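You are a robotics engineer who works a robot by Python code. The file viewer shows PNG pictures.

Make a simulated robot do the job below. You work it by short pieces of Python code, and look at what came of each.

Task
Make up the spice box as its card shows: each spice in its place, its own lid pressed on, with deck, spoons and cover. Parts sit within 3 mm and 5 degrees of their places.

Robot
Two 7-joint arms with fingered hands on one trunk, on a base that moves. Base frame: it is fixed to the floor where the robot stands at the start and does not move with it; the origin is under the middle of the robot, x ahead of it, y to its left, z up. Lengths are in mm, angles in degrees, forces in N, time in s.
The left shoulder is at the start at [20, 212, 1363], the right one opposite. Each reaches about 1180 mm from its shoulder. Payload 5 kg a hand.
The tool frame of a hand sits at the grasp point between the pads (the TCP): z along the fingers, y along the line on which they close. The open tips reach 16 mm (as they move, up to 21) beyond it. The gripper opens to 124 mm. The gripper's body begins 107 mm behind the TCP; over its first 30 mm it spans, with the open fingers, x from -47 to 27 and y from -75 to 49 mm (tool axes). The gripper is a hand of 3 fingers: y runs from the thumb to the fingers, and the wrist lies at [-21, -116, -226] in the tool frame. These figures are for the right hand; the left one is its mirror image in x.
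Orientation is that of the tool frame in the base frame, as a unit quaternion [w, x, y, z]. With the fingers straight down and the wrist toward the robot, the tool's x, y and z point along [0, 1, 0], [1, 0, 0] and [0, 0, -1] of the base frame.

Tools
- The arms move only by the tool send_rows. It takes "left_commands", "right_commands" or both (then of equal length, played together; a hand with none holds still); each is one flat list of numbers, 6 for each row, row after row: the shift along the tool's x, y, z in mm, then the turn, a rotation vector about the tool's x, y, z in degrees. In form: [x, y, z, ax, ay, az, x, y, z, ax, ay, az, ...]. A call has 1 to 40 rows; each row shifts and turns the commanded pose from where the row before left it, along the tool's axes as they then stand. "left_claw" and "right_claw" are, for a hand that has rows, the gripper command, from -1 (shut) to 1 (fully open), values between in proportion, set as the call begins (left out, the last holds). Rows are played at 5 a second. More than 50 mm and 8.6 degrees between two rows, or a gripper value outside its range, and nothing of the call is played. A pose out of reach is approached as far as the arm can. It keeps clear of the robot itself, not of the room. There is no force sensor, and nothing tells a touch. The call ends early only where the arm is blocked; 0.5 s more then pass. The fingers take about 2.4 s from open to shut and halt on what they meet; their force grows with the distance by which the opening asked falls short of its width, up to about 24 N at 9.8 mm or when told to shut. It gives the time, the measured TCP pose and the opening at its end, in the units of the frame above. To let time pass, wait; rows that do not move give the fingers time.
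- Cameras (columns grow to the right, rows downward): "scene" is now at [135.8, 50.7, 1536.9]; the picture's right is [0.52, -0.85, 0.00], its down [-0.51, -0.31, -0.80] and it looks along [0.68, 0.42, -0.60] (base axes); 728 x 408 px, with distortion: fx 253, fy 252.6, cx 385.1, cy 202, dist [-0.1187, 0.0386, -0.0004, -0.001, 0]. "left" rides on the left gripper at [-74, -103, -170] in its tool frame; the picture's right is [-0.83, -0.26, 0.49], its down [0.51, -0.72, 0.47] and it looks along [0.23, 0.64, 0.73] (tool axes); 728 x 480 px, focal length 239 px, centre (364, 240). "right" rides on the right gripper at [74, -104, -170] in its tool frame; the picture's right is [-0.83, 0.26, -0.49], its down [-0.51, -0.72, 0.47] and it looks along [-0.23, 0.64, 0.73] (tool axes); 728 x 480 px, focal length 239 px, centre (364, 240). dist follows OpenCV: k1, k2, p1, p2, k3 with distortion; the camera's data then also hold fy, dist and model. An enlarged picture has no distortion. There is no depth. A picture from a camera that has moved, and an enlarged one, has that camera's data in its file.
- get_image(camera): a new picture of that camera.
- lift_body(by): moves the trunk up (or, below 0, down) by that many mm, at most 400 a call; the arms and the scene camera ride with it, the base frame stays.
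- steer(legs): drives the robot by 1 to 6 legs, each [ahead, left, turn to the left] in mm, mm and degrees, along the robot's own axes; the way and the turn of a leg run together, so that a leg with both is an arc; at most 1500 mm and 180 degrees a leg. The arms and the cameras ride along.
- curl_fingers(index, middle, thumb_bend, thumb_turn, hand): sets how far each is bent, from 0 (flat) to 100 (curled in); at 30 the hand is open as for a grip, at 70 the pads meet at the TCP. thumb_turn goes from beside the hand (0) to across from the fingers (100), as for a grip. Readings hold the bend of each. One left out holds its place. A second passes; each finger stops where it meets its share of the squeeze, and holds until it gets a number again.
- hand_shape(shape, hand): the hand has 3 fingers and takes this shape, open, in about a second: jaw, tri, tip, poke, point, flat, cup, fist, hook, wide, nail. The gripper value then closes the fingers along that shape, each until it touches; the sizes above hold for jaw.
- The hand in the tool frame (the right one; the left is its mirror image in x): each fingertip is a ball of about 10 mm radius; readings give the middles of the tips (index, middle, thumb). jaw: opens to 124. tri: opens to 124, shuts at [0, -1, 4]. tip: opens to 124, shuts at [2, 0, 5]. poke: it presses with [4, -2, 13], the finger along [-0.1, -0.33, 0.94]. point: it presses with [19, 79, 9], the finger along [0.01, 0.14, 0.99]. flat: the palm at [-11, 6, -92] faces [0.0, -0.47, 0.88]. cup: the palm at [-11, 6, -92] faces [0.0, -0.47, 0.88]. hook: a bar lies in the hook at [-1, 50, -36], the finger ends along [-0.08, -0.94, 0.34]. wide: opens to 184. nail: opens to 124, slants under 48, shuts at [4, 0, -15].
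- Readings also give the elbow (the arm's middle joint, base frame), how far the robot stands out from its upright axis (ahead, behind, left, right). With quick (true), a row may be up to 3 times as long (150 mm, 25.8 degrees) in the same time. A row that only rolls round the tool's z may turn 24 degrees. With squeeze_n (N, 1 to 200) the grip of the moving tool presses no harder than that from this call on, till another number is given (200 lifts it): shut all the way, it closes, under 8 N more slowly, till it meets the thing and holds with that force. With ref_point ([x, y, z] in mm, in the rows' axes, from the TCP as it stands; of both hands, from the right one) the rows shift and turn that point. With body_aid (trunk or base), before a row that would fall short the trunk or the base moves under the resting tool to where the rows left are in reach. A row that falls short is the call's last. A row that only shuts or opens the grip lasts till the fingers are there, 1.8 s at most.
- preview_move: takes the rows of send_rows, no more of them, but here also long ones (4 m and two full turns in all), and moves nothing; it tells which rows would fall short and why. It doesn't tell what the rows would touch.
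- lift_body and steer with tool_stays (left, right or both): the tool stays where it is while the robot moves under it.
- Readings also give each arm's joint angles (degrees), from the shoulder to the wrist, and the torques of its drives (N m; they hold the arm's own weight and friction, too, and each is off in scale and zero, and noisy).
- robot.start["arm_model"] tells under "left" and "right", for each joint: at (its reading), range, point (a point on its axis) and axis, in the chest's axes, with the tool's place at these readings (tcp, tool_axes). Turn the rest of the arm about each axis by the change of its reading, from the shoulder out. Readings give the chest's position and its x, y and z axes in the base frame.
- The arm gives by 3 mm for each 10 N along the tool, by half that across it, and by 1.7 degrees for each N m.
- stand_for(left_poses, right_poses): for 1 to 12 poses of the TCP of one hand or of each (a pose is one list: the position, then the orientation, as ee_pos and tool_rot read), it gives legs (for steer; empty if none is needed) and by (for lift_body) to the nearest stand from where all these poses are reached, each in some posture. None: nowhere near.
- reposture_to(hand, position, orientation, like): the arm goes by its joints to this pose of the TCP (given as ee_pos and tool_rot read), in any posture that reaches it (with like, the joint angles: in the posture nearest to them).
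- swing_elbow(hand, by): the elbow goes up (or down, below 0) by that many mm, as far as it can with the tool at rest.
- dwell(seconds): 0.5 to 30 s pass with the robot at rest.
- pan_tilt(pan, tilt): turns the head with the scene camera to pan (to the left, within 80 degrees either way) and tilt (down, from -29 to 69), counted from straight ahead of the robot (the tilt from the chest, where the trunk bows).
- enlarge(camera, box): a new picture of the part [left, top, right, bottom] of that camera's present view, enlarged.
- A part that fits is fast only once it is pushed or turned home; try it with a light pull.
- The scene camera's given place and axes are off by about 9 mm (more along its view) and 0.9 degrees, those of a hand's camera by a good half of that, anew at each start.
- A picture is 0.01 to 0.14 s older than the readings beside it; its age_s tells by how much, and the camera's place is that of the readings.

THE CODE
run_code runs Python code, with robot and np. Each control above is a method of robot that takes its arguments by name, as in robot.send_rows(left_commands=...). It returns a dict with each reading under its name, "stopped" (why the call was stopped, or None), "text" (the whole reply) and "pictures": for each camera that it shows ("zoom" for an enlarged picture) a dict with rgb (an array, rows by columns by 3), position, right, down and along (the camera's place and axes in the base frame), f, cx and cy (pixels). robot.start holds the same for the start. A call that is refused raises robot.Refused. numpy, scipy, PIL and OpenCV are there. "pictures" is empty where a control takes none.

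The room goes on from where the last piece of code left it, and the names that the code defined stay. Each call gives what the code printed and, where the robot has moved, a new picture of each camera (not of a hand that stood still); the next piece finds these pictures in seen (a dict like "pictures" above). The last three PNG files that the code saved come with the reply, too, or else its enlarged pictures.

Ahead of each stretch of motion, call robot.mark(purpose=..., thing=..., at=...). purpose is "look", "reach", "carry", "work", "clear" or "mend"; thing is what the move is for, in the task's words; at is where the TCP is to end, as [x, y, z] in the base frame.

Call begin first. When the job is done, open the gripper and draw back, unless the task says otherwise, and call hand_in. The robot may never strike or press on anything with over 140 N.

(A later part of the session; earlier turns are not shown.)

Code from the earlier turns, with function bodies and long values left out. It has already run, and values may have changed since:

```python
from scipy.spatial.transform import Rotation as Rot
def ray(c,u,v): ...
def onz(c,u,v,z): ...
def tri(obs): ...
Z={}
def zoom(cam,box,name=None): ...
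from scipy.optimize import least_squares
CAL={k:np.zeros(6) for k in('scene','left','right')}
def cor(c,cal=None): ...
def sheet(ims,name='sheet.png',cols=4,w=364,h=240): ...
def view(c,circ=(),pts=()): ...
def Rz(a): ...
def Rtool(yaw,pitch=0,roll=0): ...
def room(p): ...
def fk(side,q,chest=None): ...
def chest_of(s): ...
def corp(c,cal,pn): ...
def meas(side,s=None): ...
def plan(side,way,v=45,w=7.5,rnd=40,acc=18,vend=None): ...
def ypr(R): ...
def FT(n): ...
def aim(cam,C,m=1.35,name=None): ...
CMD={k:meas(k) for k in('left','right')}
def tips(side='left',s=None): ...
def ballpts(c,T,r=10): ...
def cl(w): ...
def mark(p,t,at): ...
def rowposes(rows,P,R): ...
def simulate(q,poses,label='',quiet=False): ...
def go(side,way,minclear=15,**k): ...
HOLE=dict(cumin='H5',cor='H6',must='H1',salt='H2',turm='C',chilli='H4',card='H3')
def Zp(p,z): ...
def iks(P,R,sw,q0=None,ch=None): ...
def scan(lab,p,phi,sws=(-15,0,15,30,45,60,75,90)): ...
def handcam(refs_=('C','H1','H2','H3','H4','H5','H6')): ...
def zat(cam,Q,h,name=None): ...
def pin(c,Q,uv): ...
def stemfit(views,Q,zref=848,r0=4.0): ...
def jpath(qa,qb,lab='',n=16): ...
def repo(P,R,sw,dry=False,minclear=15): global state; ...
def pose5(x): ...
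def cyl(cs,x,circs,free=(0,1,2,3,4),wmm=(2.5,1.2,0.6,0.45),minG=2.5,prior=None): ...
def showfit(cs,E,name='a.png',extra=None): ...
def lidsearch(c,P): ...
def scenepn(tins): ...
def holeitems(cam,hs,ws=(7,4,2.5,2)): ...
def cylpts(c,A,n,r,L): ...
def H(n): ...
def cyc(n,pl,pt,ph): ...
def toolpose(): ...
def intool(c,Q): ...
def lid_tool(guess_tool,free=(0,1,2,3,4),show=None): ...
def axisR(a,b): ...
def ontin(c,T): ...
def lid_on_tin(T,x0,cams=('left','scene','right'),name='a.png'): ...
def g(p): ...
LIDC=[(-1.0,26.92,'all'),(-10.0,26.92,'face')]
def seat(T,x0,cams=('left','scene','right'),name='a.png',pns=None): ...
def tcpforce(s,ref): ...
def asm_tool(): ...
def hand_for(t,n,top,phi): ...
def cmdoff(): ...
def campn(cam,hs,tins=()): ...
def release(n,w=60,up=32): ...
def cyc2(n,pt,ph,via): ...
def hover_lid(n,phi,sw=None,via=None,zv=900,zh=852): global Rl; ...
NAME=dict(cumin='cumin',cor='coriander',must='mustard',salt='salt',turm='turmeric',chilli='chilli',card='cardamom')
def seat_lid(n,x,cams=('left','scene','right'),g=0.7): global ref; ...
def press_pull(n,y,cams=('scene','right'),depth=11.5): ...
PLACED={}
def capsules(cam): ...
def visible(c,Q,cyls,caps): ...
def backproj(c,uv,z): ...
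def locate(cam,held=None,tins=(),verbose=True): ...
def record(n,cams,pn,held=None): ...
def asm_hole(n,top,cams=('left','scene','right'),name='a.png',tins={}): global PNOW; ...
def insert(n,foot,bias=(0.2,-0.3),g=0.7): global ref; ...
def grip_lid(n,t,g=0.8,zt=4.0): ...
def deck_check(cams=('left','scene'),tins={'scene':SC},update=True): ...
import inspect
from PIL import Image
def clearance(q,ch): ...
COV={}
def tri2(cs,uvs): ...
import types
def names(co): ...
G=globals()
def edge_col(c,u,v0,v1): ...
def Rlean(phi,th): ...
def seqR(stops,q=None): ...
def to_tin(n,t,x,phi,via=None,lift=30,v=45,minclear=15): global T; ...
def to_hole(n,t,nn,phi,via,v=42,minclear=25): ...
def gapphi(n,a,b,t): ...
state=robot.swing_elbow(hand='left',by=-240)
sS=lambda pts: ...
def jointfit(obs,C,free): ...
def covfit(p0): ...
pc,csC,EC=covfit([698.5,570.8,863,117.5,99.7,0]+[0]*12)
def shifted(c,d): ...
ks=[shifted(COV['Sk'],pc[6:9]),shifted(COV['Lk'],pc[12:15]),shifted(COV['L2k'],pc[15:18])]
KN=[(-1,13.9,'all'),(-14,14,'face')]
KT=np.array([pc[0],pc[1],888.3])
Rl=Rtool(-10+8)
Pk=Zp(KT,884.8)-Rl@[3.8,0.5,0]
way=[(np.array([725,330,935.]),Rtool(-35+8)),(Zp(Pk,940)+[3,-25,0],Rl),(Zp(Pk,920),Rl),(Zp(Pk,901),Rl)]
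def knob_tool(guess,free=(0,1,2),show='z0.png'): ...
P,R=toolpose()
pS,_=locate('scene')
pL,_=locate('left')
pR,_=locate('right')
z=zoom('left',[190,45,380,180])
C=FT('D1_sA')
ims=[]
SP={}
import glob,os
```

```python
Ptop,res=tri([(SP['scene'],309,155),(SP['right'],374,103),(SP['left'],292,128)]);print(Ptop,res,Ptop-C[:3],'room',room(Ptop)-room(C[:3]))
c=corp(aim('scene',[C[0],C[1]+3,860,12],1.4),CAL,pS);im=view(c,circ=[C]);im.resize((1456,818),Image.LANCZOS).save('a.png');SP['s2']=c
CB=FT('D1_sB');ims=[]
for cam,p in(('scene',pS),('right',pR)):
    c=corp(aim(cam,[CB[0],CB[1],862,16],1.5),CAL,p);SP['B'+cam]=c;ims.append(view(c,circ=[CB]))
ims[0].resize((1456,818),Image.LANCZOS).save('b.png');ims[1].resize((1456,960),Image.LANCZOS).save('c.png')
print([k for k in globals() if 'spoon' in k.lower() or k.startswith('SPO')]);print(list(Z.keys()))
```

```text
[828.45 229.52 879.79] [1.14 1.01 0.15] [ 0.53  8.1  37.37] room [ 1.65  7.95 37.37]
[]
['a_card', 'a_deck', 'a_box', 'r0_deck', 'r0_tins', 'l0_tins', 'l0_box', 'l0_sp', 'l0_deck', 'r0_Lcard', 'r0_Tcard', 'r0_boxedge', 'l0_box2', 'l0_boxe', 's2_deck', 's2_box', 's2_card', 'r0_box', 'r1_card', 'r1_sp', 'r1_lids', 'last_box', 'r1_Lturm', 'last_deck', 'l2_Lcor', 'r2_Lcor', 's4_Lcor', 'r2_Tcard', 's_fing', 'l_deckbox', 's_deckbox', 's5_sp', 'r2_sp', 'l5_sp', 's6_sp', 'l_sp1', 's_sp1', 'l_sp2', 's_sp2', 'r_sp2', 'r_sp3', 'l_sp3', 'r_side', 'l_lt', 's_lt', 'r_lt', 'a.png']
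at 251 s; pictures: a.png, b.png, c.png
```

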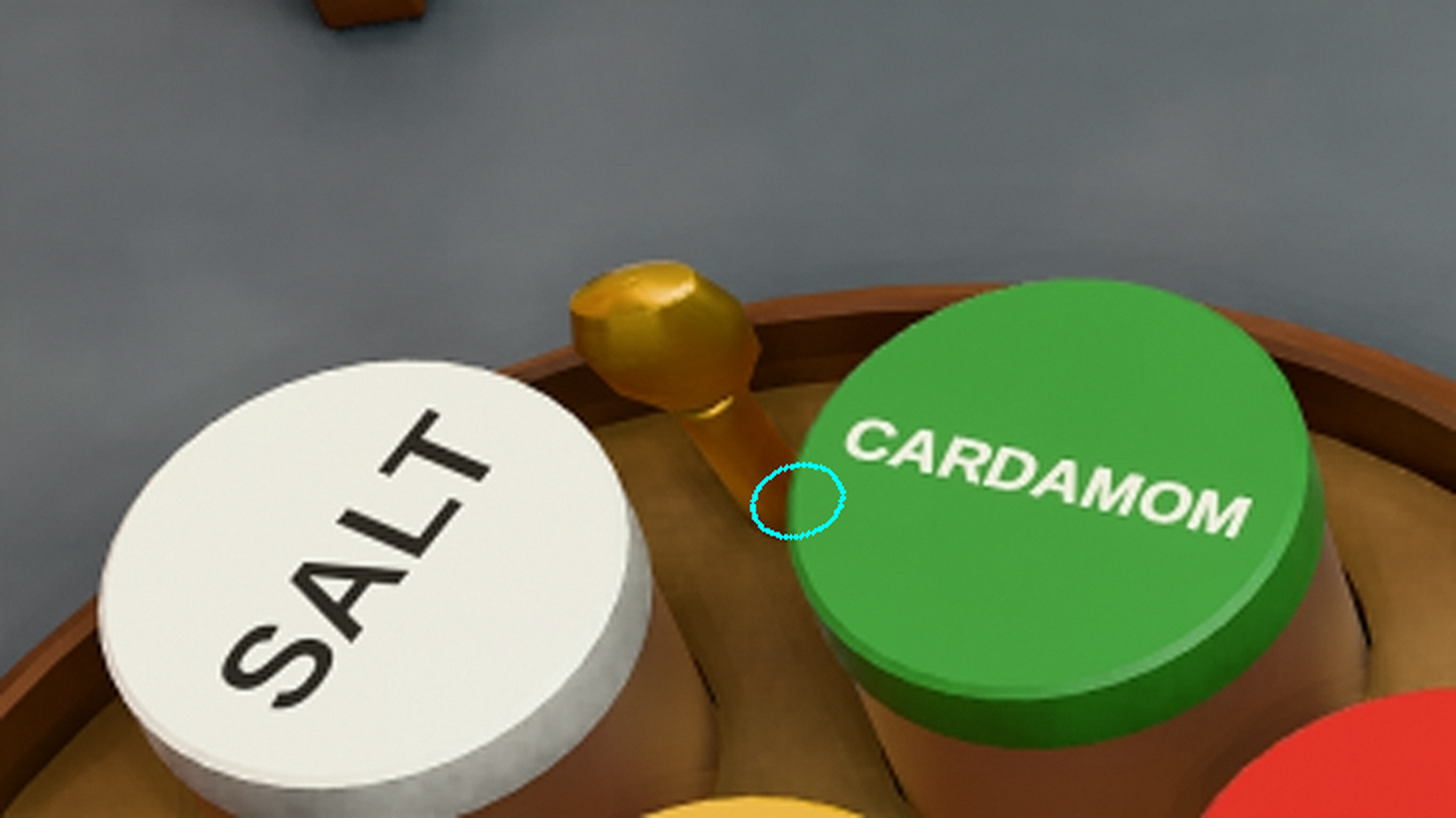

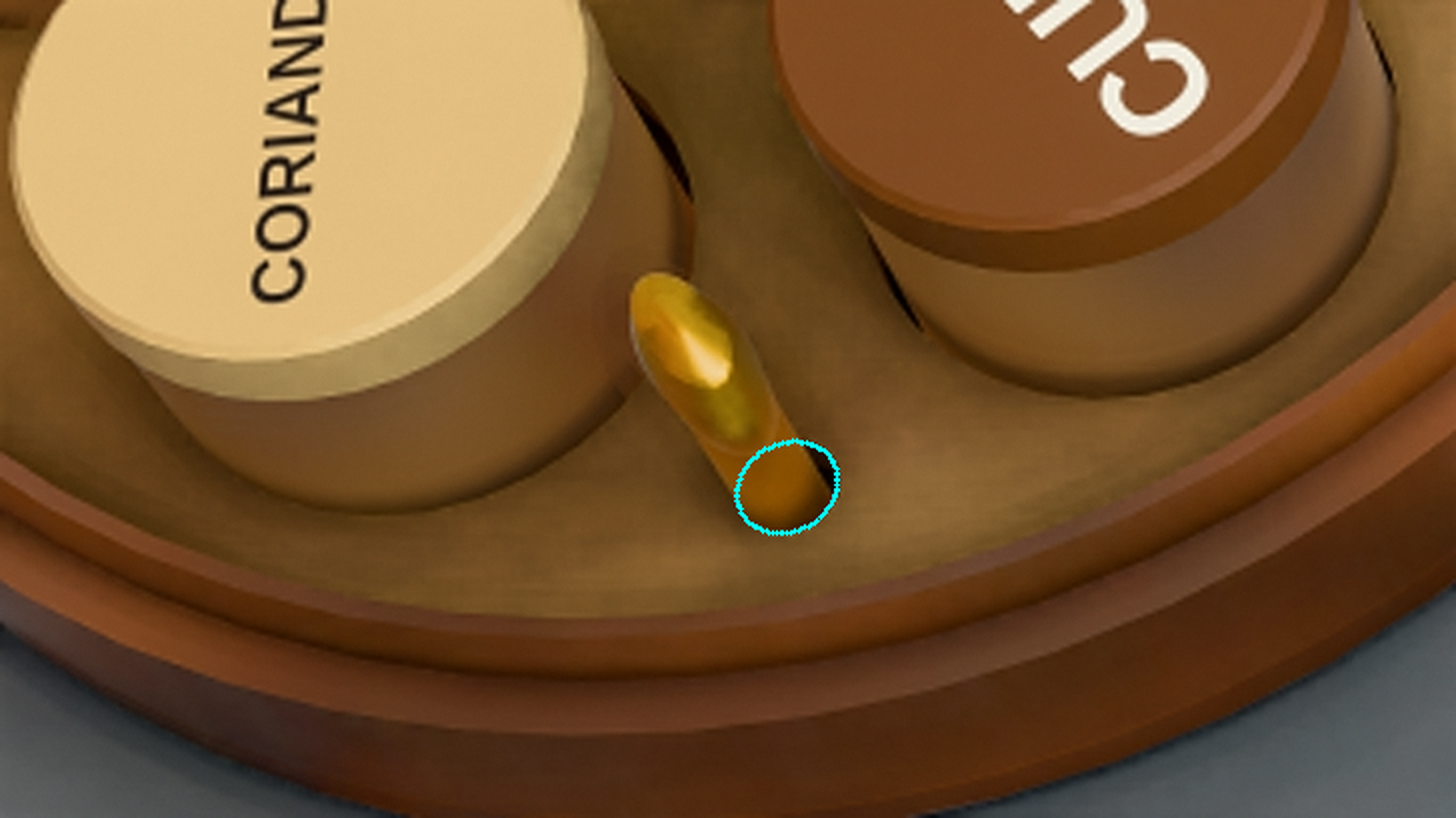

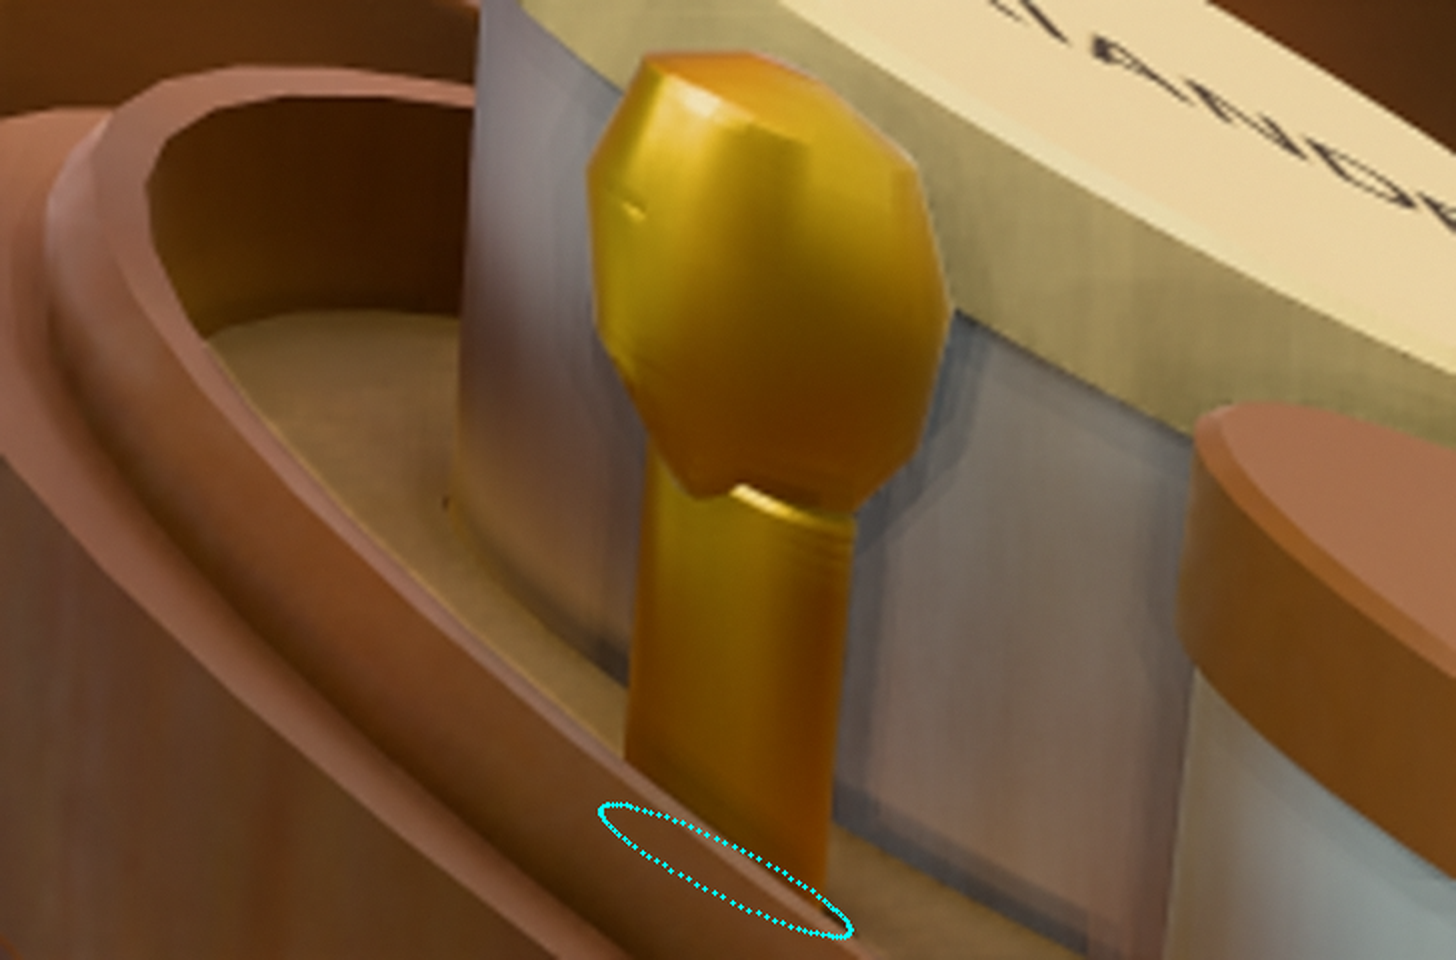

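```python
keys=['l_sp1','s_sp1','l_sp2','s_sp2','r_sp2','r_sp3','l_sp3','r_side']
for k in keys:
    s=Z[k].get('state',{});print(k,s.get('time_s'),s.get('left_shape'),s.get('left_gripper_width'),s.get('left_ee_pos'),s.get('left_fingertips'),s.get('left_bend'),ypr(Rot.from_quat(np.roll(s['left_tool_rot'],-1)).as_matrix()) if s else None)
sheet([view(Z[k]) for k in keys[:4]],'a.png',cols=2,w=728,h=480);sheet([view(Z[k]) for k in keys[4:]],'b.png',cols=2,w=728,h=480)
print([k for k,f in G.items() if isinstance(f,types.FunctionType) and f.__globals__ is G])
```

```text
l_sp1 45.2 jaw 3.1 [713.0, 385.0, 901.9] [[-8.7, 7.0, 4.7], [15.8, 8.6, 3.9], [-0.2, -12.7, 3.0]] [70.0, 70.0, 68.0, 100.0] [ 8.03 -0.06  0.25]
s_sp1 45.2 jaw 3.1 [713.0, 385.0, 901.9] [[-8.7, 7.0, 4.7], [15.8, 8.6, 3.9], [-0.2, -12.7, 3.0]] [70.0, 70.0, 68.0, 100.0] [ 8.03 -0.06  0.25]
l_sp2 67.6 jaw 1.6 [642.4, 194.3, 881.6] [[-8.2, 7.1, 5.0], [15.3, 6.7, 5.5], [0.4, -13.4, 2.6]] [70.0, 70.0, 68.0, 100.0] [-60.14   1.79   2.72]
s_sp2 67.6 jaw 1.6 [642.4, 194.3, 881.6] [[-8.2, 7.1, 5.0], [15.3, 6.7, 5.5], [0.4, -13.4, 2.6]] [70.0, 70.0, 68.0, 100.0] [-60.14   1.79   2.72]
r_sp2 67.6 jaw 1.6 [642.4, 194.3, 881.6] [[-8.2, 7.1, 5.0], [15.3, 6.7, 5.5], [0.4, -13.4, 2.6]] [70.0, 70.0, 68.0, 100.0] [-60.14   1.79   2.72]
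r_sp3 52.5 jaw 22.0 [826.4, 219.4, 872.4] [[-9.4, 19.4, 5.5], [15.9, 19.6, 4.8], [0.1, -21.0, 3.4]] [63.0, 63.0, 63.0, 100.0] [ 8.03  0.56 -1.34]
l_sp3 52.5 jaw 22.0 [826.4, 219.4, 872.4] [[-9.4, 19.4, 5.5], [15.9, 19.6, 4.8], [0.1, -21.0, 3.4]] [63.0, 63.0, 63.0, 100.0] [ 8.03  0.56 -1.34]
r_side 74.9 jaw 67.3 [974.3, -42.0, 857.5] [[-7.9, 43.7, 5.0], [16.7, 45.8, 4.7], [0.3, -45.8, 3.5]] [48.0, 47.0, 48.0, 100.0] [-52.19   0.07   0.22]
['ray', 'onz', 'proj', 'tri', 'zoom', 'crop', 'circ_pts', 'cres', 'fitc', 'edges', 'track', 'cor', 'full', 'aim', 'addobs', 'sheet', 'view', 'tinrim', 'deckfeat', 'Rz', 'Rtool', 'quat', 'mat', 'room', 'base', 'fk', 'chest_of', 'ik', 'chest_at', 'feat', 'corp', 'BA', 'meas', 'plan', 'ypr', 'report', 'go', 'prev', 'FT', 'obs_tins', 'obs_deck', 'obs_box', 'fresh', '_aim', 'search', 'cp', 'joint', 'tips', 'ballpts', 'sync', 'inframe', 'pose6', 'deck6', 'target_for', '_feat', 'robust_edges', 'localize', 'refs', 'deck_now', 'rel', 'blank', 'cl', 'mark', 'grav_rows', 'elbow_force', 'jac', 'follow', 'line', 'boxd', 'clearance', 'rowposes', 'simulate', '_go', 'obs_D1', 'seq', 'Zp', 'swing', 'swivel', 'iks', 'scan', 'handcam', 'zat', 'pin', 'stemfit', 'axisR', 'jpath', 'repo', 'pose5', 'cyl', 'showfit', 'lidsearch', 'scenepn', 'holeitems', 'cylpts', 'H', 'cyc', 'toolpose', 'intool', 'lid_tool', 'ontin', 'lid_on_tin', 'g', 'seat', 'tcpforce', 'asm_tool', 'hand_for', 'cmdoff', 'campn', 'asm_hole', 'insert', 'release', 'cyc2', 'hover_lid', 'grip_lid', 'to_tin', 'seat_lid', 'press_pull', 'to_hole', 'capsules', 'visible', 'backproj', 'locate', 'record', 'deck_check', '_clear0', 'tri2', 'names', 'edge_col', 'Rlean', 'seqR', 'gapphi', 'sS', 'jointfit', 'covfit', 'shifted', 'knob_tool']
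at 251 s; pictures: a.png, b.png
```

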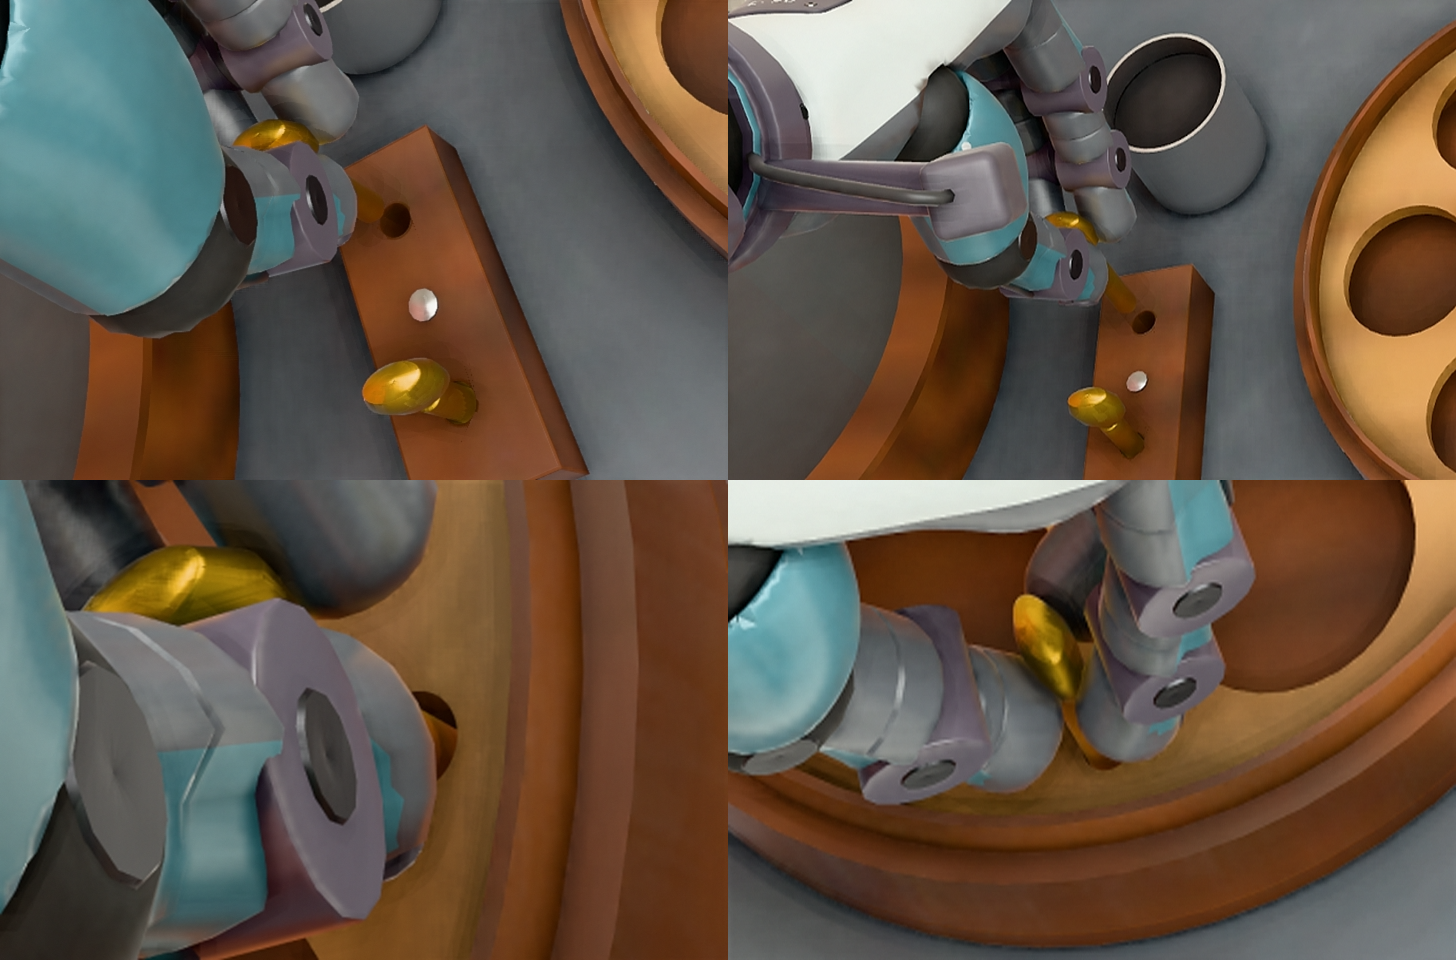

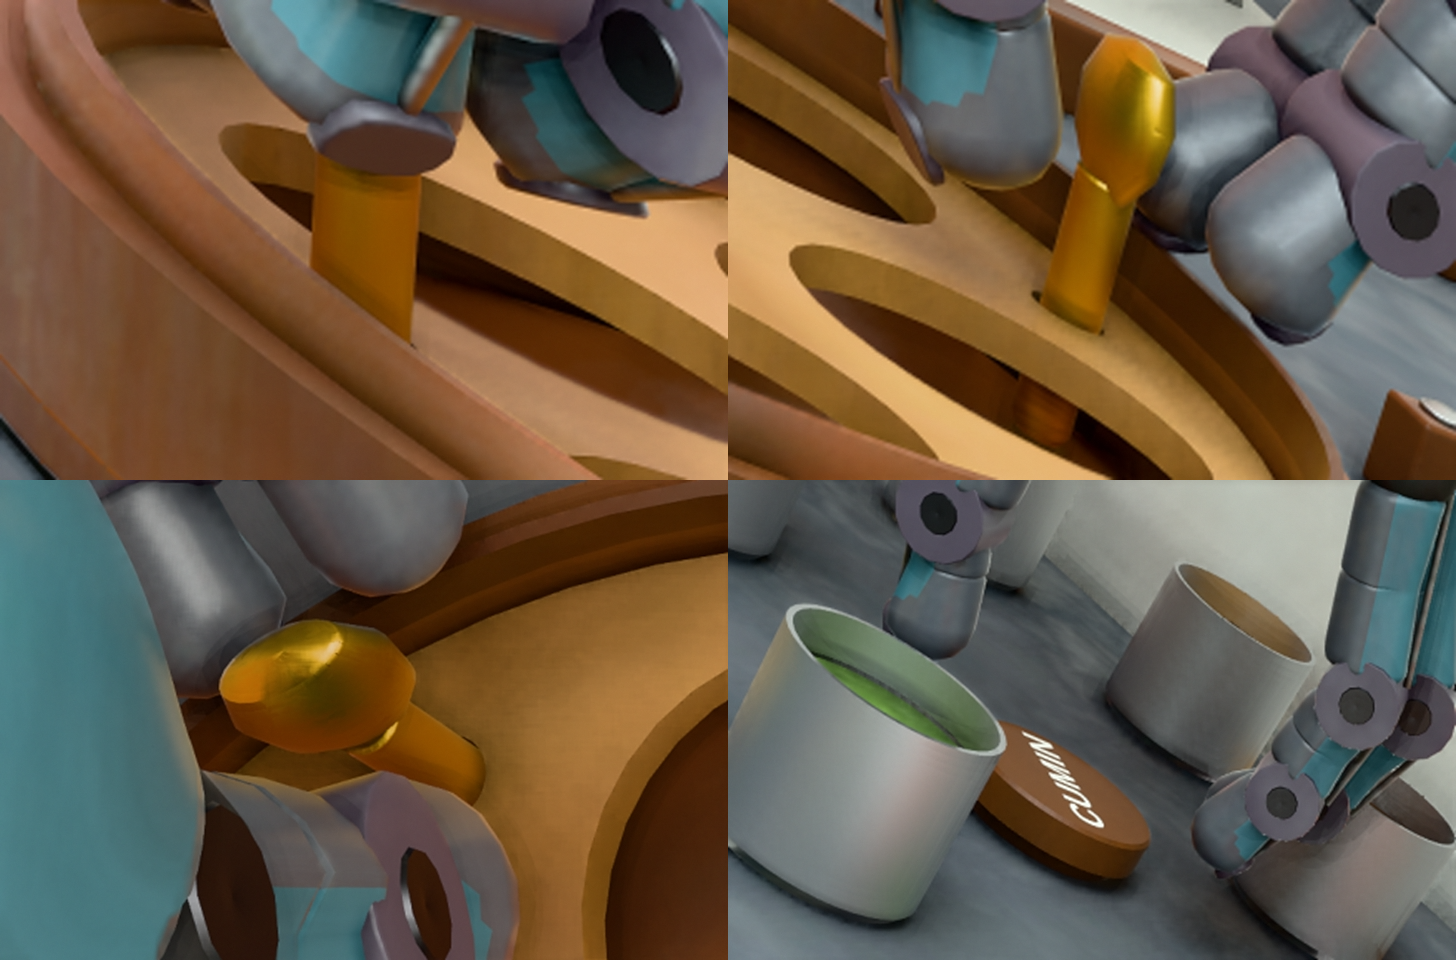

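```python
h=lambda pts:[(a/2,b/2) for a,b in pts]
print('near spoon')
pB=stemfit([(SP['Bright'],h([(646,450),(640,550),(627,750)]),h([(855,525),(842,690),(827,875)])),(SP['Bscene'],h([(692,428),(712,462),(735,500)]),h([(781,412),(800,445),(822,480)]))],CB)
Pb,res=tri([(SP['Bright'],740/2,85/2),(SP['Bscene'],682/2,328/2)]);print(Pb-CB[:3],res)
ims=[]
for k in('r_sp3','l_sp3'):
    ims.append(view(cor(Z[k]),circ=[C,[C[0],C[1],880,1],[C[0],C[1],870,1],[C[0],C[1],824.5,4]]))
sheet(ims,'a.png',cols=2,w=728,h=480)
for k in('l_lt','s_lt','r_lt','s6_sp','l5_sp','r2_sp'): print(k,Z[k]['state']['time_s'])
sheet([view(Z[k]) for k in('s6_sp','l5_sp','r2_sp','l0_sp')],'b.png',cols=2,w=728,h=480)
print([f for f in sorted(glob.glob('*.png'),key=os.path.getmtime)])
```

```text
near spoon
stem off [0.16 1.03] lean deg (top toward +x,+y) [-0.61 -0.98] r 3.93 res [-0.03 -0.01  0.    0.02  0.02 -0.    0.06 -0.   -0.02 -0.04 -0.06  0.07 -0.02]
[-1.1   0.34 37.11] [0.65 0.65]
l_lt 79.2
s_lt 79.2
r_lt 79.2
s6_sp 39.8
l5_sp 39.8
r2_sp 27.8
['crop.png', 'sheet.png', 'box.png', 'l0_box2.png', 'r0_box.png', 's2_box.png', 'lid.png', 'right_tins.png', 'right_box.png', 'left_box.png', 'scene_deck.png', 'scene_box.png', 'left_deck.png', 'left_tins.png', 'none.png', 'z2.png', 'z1.png', 'z0.png', 'c.png', 'a.png', 'b.png']
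at 251 s; pictures: a.png, b.png
```

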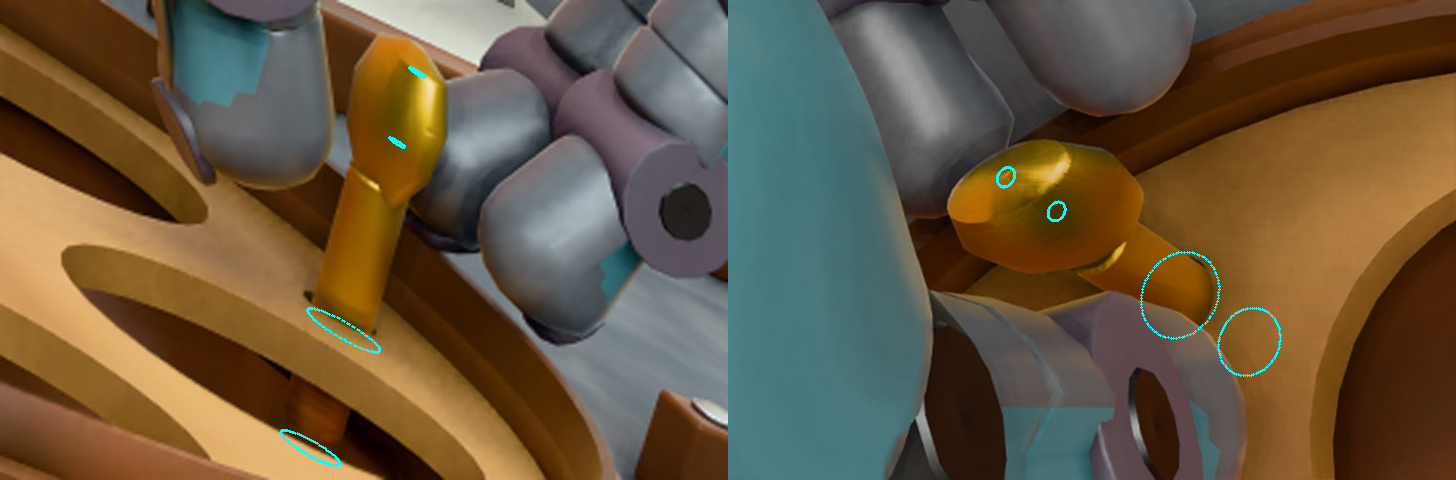

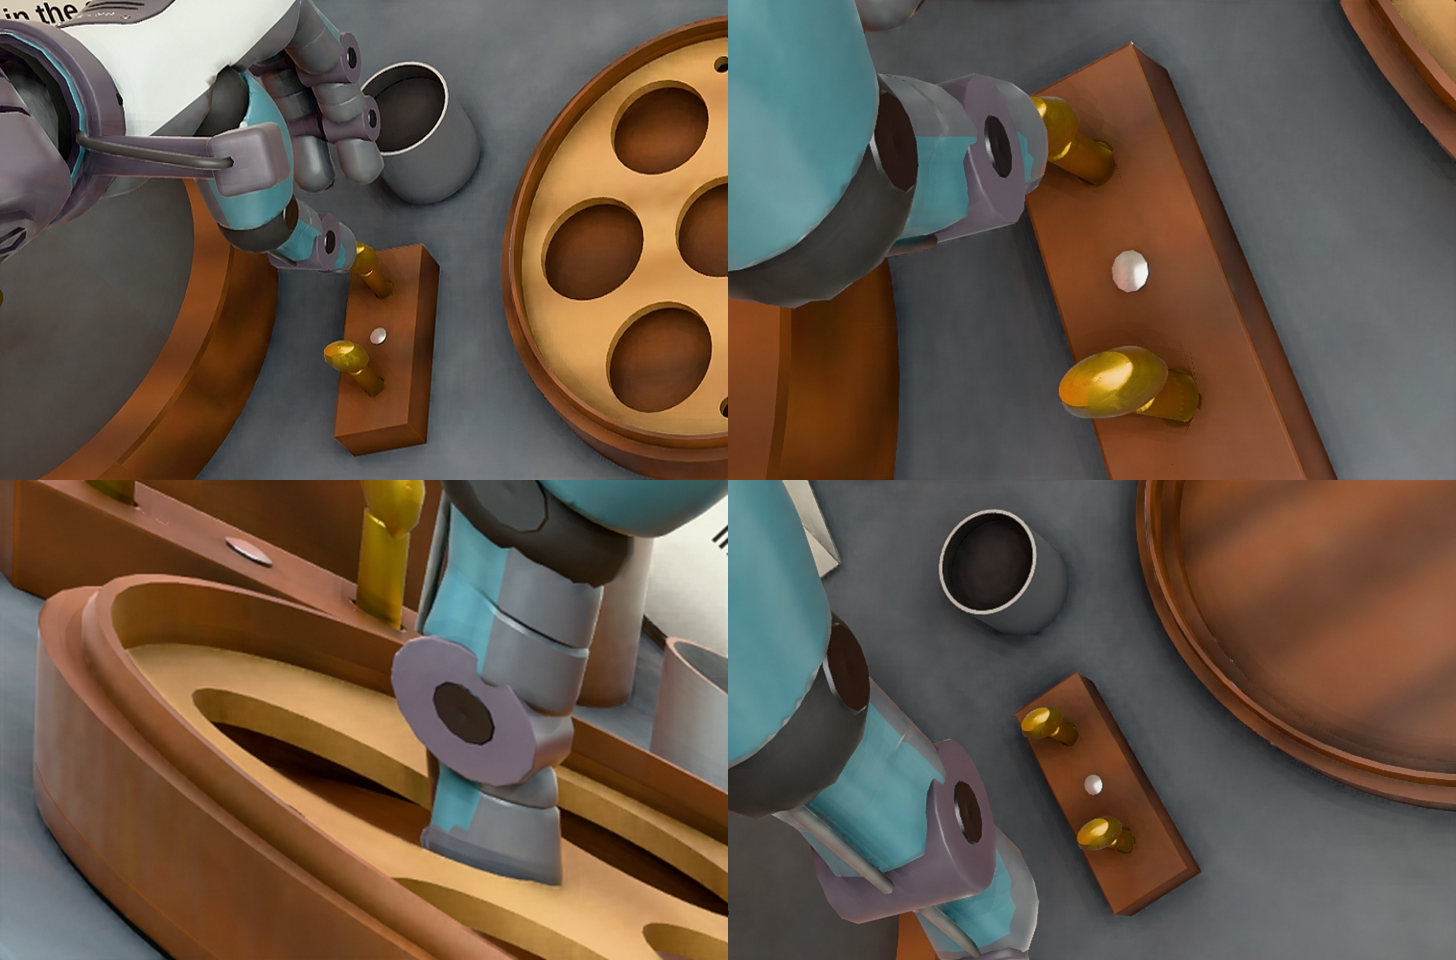

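```python
O=FT('D1_C')[:3].copy();O[2]=0
def bx(p): return O+Rz(8)@np.array(p,float)
def xb(P): return Rz(8).T@(np.array(P,float)-O)
print('hole',xb(C[:3]),'top',xb(Ptop))
for n in HOLE:
    c=corp(aim('scene',[*Zp(H(n),870),27],1.8),CAL,pS);x_,E,s=cyl([c],[*Zp(H(n),880.6),0,0],LIDC,free=(0,1),wmm=(2.5,1.2,.6,.45));PLACED[n]=x_[:3].copy()
print({n:xb(p).round(1)[:2].tolist() for n,p in PLACED.items()})
Rn=Rtool(-45+8,pitch=-4);IT=np.array([-9,71,4.2])
def tcp_for(tip): return bx(tip)-Rn@IT
for tip in([101,27,896],[100.5,26.5,882],[96,11,882]):
    Pn=tcp_for(tip);print(tip,Pn,'middle',xb(Pn+Rn@[16,72,5]),'thumb',xb(Pn+Rn@[0,-72,2]))
Ph=tcp_for([101,27,897]);P=CMD['left'][0]
way=[(Zp(P,930),None),(Zp(Ph,938)+[-8,40,0],Rn),(Ph+[0,0,18],Rn),(Ph,Rn)]
rows,_=plan('left',way,v=42,acc=12,vend=5,rnd=20);q=np.array(state['left_joint angles']);Pq,Rq,_=fk('left',q,chest_of(state));simulate(q,rowposes(rows,Pq,Rq),'plan');print(len(rows))
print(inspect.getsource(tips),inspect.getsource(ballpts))
```

```text
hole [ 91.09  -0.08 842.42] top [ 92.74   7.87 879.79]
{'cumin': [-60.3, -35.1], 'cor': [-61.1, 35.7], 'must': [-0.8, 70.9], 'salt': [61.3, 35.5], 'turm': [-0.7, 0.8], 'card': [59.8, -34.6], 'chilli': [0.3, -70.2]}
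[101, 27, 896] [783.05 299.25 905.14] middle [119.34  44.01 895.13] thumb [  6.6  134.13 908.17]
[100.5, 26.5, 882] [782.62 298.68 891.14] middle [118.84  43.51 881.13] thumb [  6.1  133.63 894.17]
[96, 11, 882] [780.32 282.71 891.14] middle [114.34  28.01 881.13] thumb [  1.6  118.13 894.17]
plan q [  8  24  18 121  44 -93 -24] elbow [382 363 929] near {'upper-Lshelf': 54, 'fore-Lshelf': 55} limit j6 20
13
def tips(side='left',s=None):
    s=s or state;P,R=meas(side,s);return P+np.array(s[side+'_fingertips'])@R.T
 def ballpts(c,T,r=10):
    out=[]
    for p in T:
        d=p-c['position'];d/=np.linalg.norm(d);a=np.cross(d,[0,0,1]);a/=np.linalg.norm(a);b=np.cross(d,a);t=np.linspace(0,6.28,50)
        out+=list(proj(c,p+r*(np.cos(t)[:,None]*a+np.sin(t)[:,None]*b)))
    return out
at 251 s; pictures: 964_zoom.png, 965_zoom.png, 966_zoom.png
```

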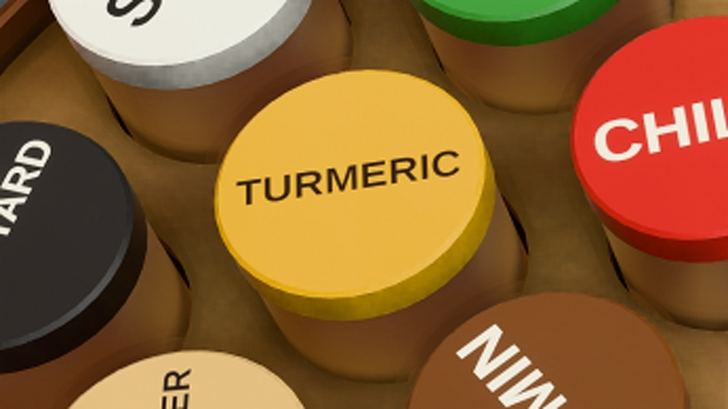

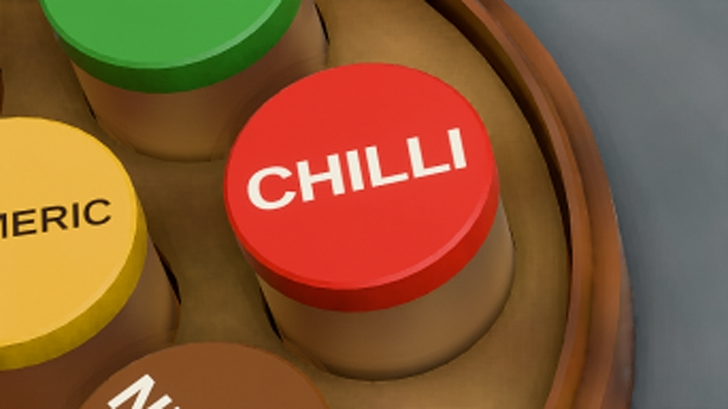

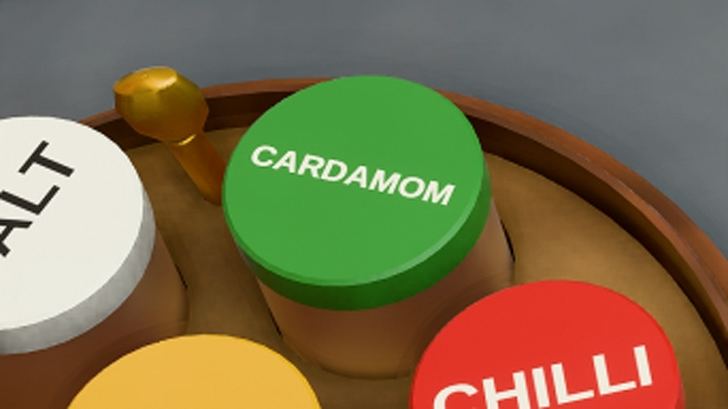

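```python
Ph=tcp_for([101,27,899]);P=CMD['left'][0];mark('mend','leaning spoon',tcp_for([96,11,882]))
way=[(Zp(P,930),None),(Zp(Ph,938)+[-8,40,0],Rn),(Ph+[0,0,16],Rn),(Ph,Rn)]
go('left',way,claw=1,v=42,acc=12,vend=5,rnd=20)
def look(r=30,z=884,extra=()):
    global PV,CV
    tp=tips();print('tips',xb(tp[0]).round(1),xb(tp[1]).round(1),xb(tp[2]).round(1));PV={};CV={};ims=[]
    for cam in('scene','left','right'):
        PV[cam]=locate(cam)[0];c=corp(aim(cam,[*bx([95,12,z]),r],1.0),CAL,PV[cam]);CV[cam]=c
        ims.append(view(c,circ=[[C[0],C[1],879.8,1],C,[*PLACED['salt'][:2],879.6,26.9]],pts=ballpts(c,tp[:1])))
    for im,nm in zip(ims,'abc'): im.save(nm+'.png')
look()
```

```text
t=253.8 stopped=None left P=[782.7 300.  907.9] ypr=[-36.87  -3.74  -0.05] meas-cmd=[-0.35  0.75 -0.24] w=118.6 elbow(room)=[384. 365. 928.] q=[8.3, 24.3, 18.4, 121.0, 44.3, -92.7, -24.3]
  tips [[-7.5, 70.6, 3.2], [14.9, 71.8, 5.1], [0.6, -73.6, 1.7]] chest [223.5, 6.3, 1366.2]
tips [101.7  29.2 900.1] [118.3  44.3 898.1] [  5.5 136.4 911. ]
  scene pn [-0.24  0.62  1.04 -0.03 -0.02  0.22] n 655 med 0.15 good 0.95
  left pn [-0.43 -0.39  1.07 -0.02  0.09  0.22] n 600 med 0.23 good 0.9
  right pn [-2.18 -1.35 -2.72 -0.2   0.17  0.01] n 562 med 0.33 good 0.67
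at 254 s; pictures: scene, left, a.png, b.png, c.png
```

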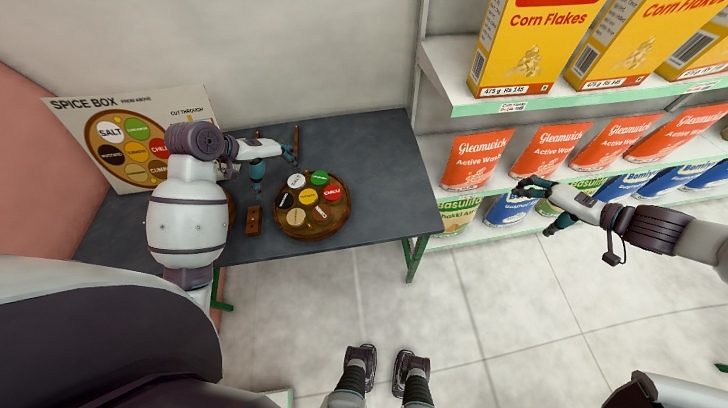

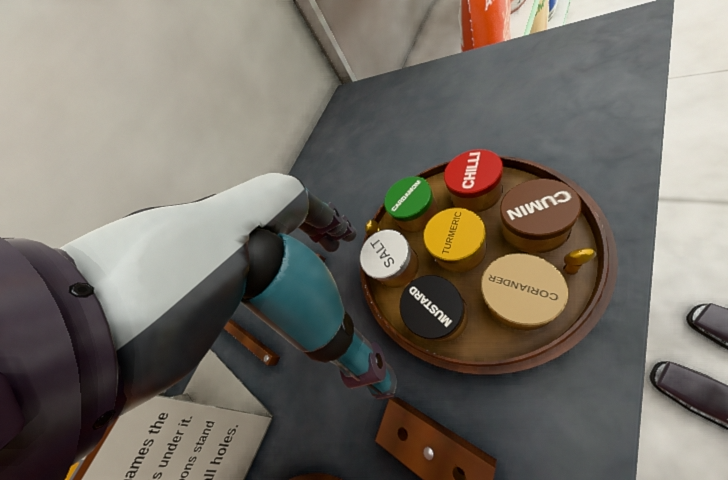

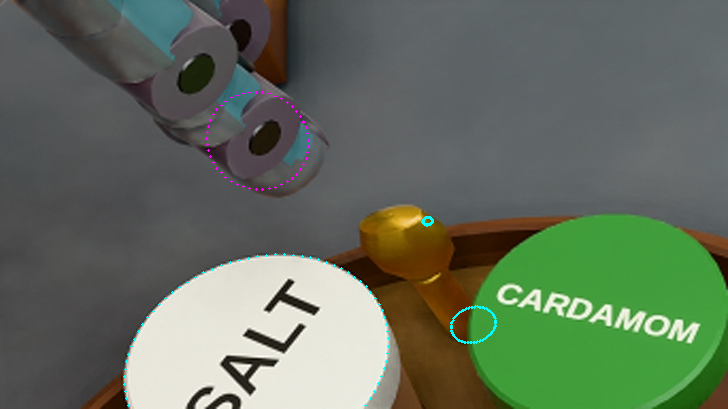

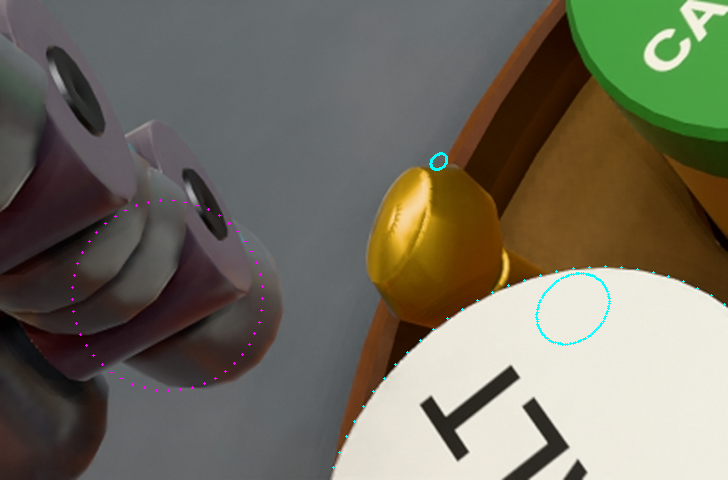

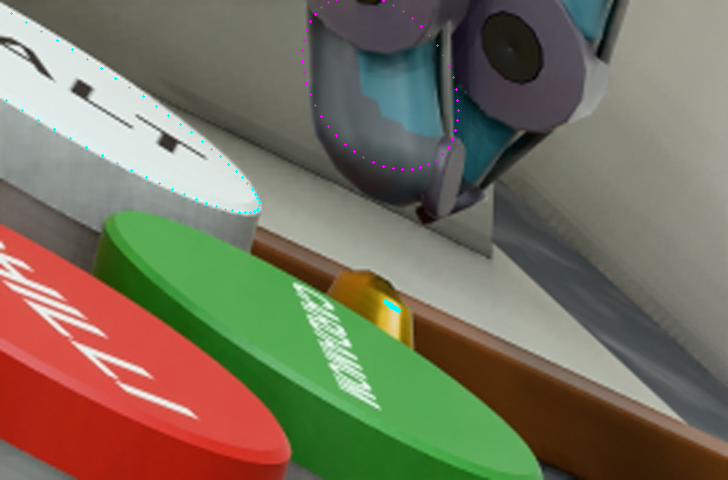

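```python
def ballfit(obs,Q,r0=9.5,wr=1):
    def f(p):
        out=[]
        for c,pts in obs:
            for uv in pts:
                o,d=ray(c,*uv);d=d/np.linalg.norm(d);out.append(np.linalg.norm(np.cross(p[:3]-o,d))-p[3])
        return np.array(out+[(p[3]-r0)*wr])
    s=least_squares(f,[*Q,r0]);print('ball',xb(s.x[:3]).round(1),'r',round(s.x[3],2),s.fun.round(1));return s.x
bf=ballfit([(CV['scene'],[(245,189),(280,196),(308,183),(323,155)]),(CV['left'],[(150,375),(200,387),(255,365),(282,305),(268,252)]),(CV['right'],[(316,135),(332,168),(365,195),(400,205)])],tips()[0])
Pm,Rm=meas('left');BT=Rm.T@(bf[:3]-Pm);print('in tool',BT)
nail,res=tri([(CV['scene'],328,143),(CV['right'],425,220)]);print('nail',xb(nail),res)
print('spoon top',xb(tri([(CV['scene'],392,214),(CV['left'],402,222),(CV['right'],362,274)])[0]))
print('bowl corners: ',xb(tri([(CV['scene'],361,225),(CV['left'],378,282)])[0]),xb(tri([(CV['scene'],421,212),(CV['left'],422,167)])[0]))
print('wide part',xb(onz(CV['left'],400,322,872)),xb(onz(CV['scene'],362,247,872)))
sheet([view(CV[k],pts=ballpts(CV[k],[bf[:3]],bf[3])) for k in CV],'a.png',cols=2,w=728,h=480)
```

```text
ball [102.2  27.3 895.4] r 9.51 [ 0.3 -0.2 -0.2  0.3 -0.1 -0.1  0.1 -0.  -0.1 -0.1  0.3  0.  -0.2  0. ]
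in tool [-8.44 72.54  7.75]
nail [106.81  18.28 888.73] [1.2 1.2]
spoon top [ 92.39   7.74 880.35]
bowl corners:  [ 94.42  14.47 877.13] [ 92.93   1.04 880.23]
wide part [ 92.99  16.83 872.  ] [ 92.85  15.74 872.  ]
at 254 s; pictures: a.png
```

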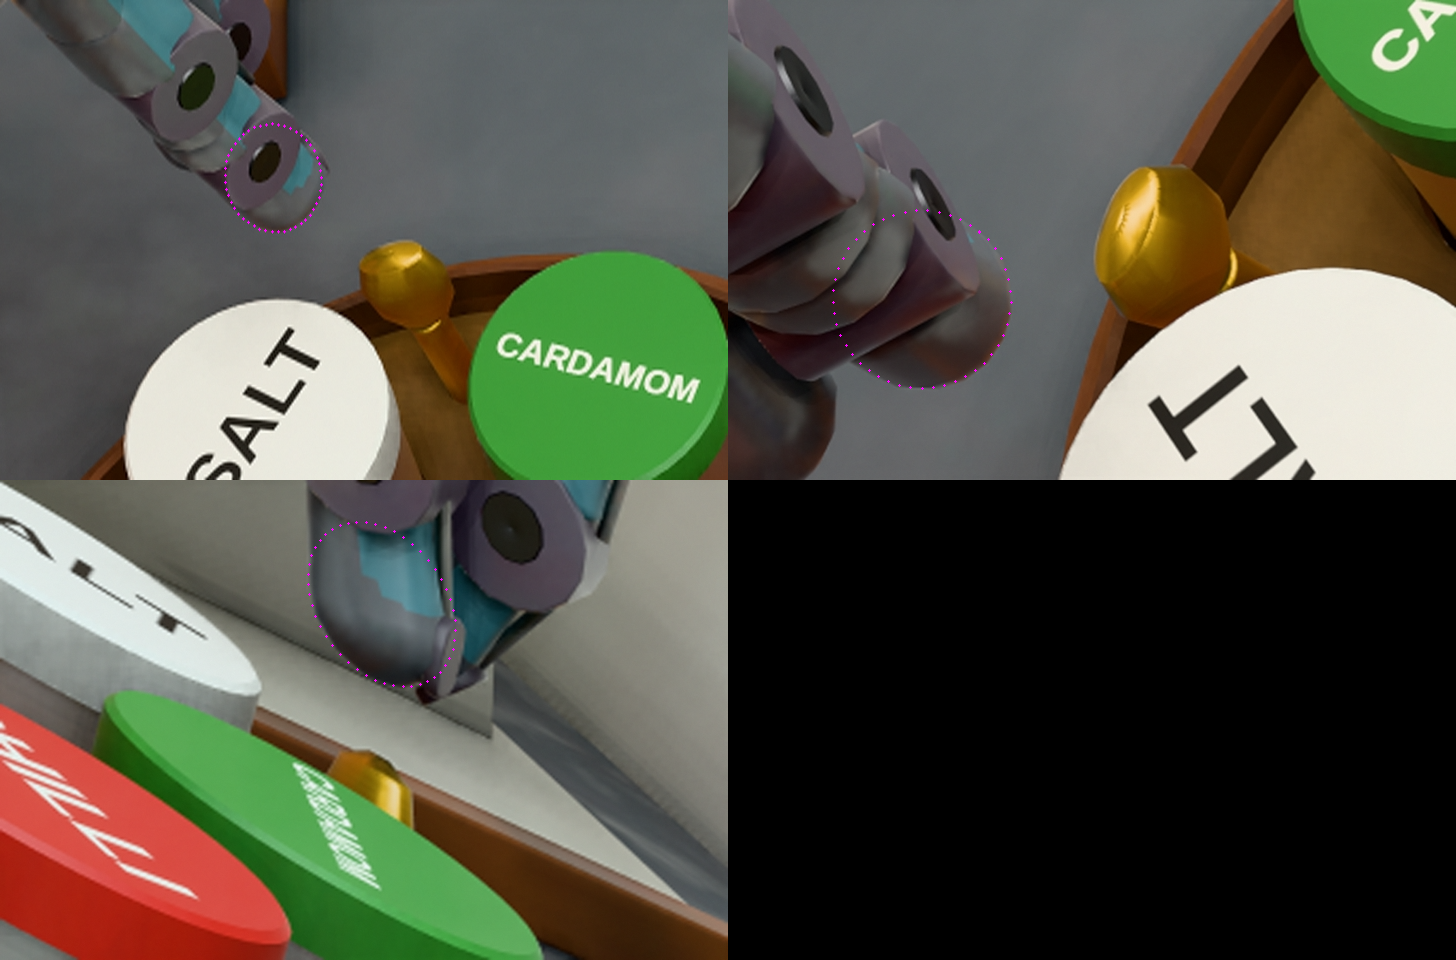

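```python
B0=xb(bf[:3]);Pc0=CMD['left'][0].copy()
def cmd_for(b): return Pc0+Rz(8)@(np.array(b,float)-B0)
go('left',[(cmd_for([100.8,27.2,886]),None),(cmd_for([100.4,26.6,881]),None),(cmd_for([98,23.3,880.6]),None),(cmd_for([97.3,19.5,880.6]),None)],v=3.2,acc=2,vend=0.7,rnd=1.5)
def look2(r=26):
    global PV,CV
    Pm,Rm=meas('left');b=Pm+Rm@BT;print('ball by readings',xb(b).round(1));PV={};CV={}
    for cam,nm in zip(('scene','left','right'),'abc'):
        PV[cam]=locate(cam)[0];c=corp(aim(cam,[*bx([93,8,876]),r],1.0),CAL,PV[cam]);CV[cam]=c
        view(c,circ=[[C[0],C[1],879.8,0.6],C,[*PLACED['salt'][:2],879.6,26.9]],pts=ballpts(c,[b],9.5)).save(nm+'.png')
look2()
```

```text
t=256.1 stopped=None left P=[780.  288.7 894.1] ypr=[-36.97  -3.95   0.05] meas-cmd=[ 0.75 -2.1   0.8 ] w=118.6 elbow(room)=[372. 359. 927.] q=[7.3, 23.5, 17.3, 121.1, 43.1, -91.2, -24.3]
  tips [[-7.5, 70.6, 3.2], [14.9, 71.8, 5.1], [0.6, -73.6, 1.7]] chest [223.5, 6.2, 1366.1]
ball by readings [ 97.9  16.5 881.4]
  scene pn [-0.26  0.61  1.1  -0.03 -0.02  0.23] n 652 med 0.15 good 0.94
  left pn [ 0.61 -0.21  0.93  0.04  0.11  0.29] n 601 med 0.21 good 0.9
  right pn [-2.24 -1.14 -2.56 -0.18  0.17  0.03] n 557 med 0.31 good 0.68
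at 256 s; pictures: scene, left, a.png, b.png, c.png
```

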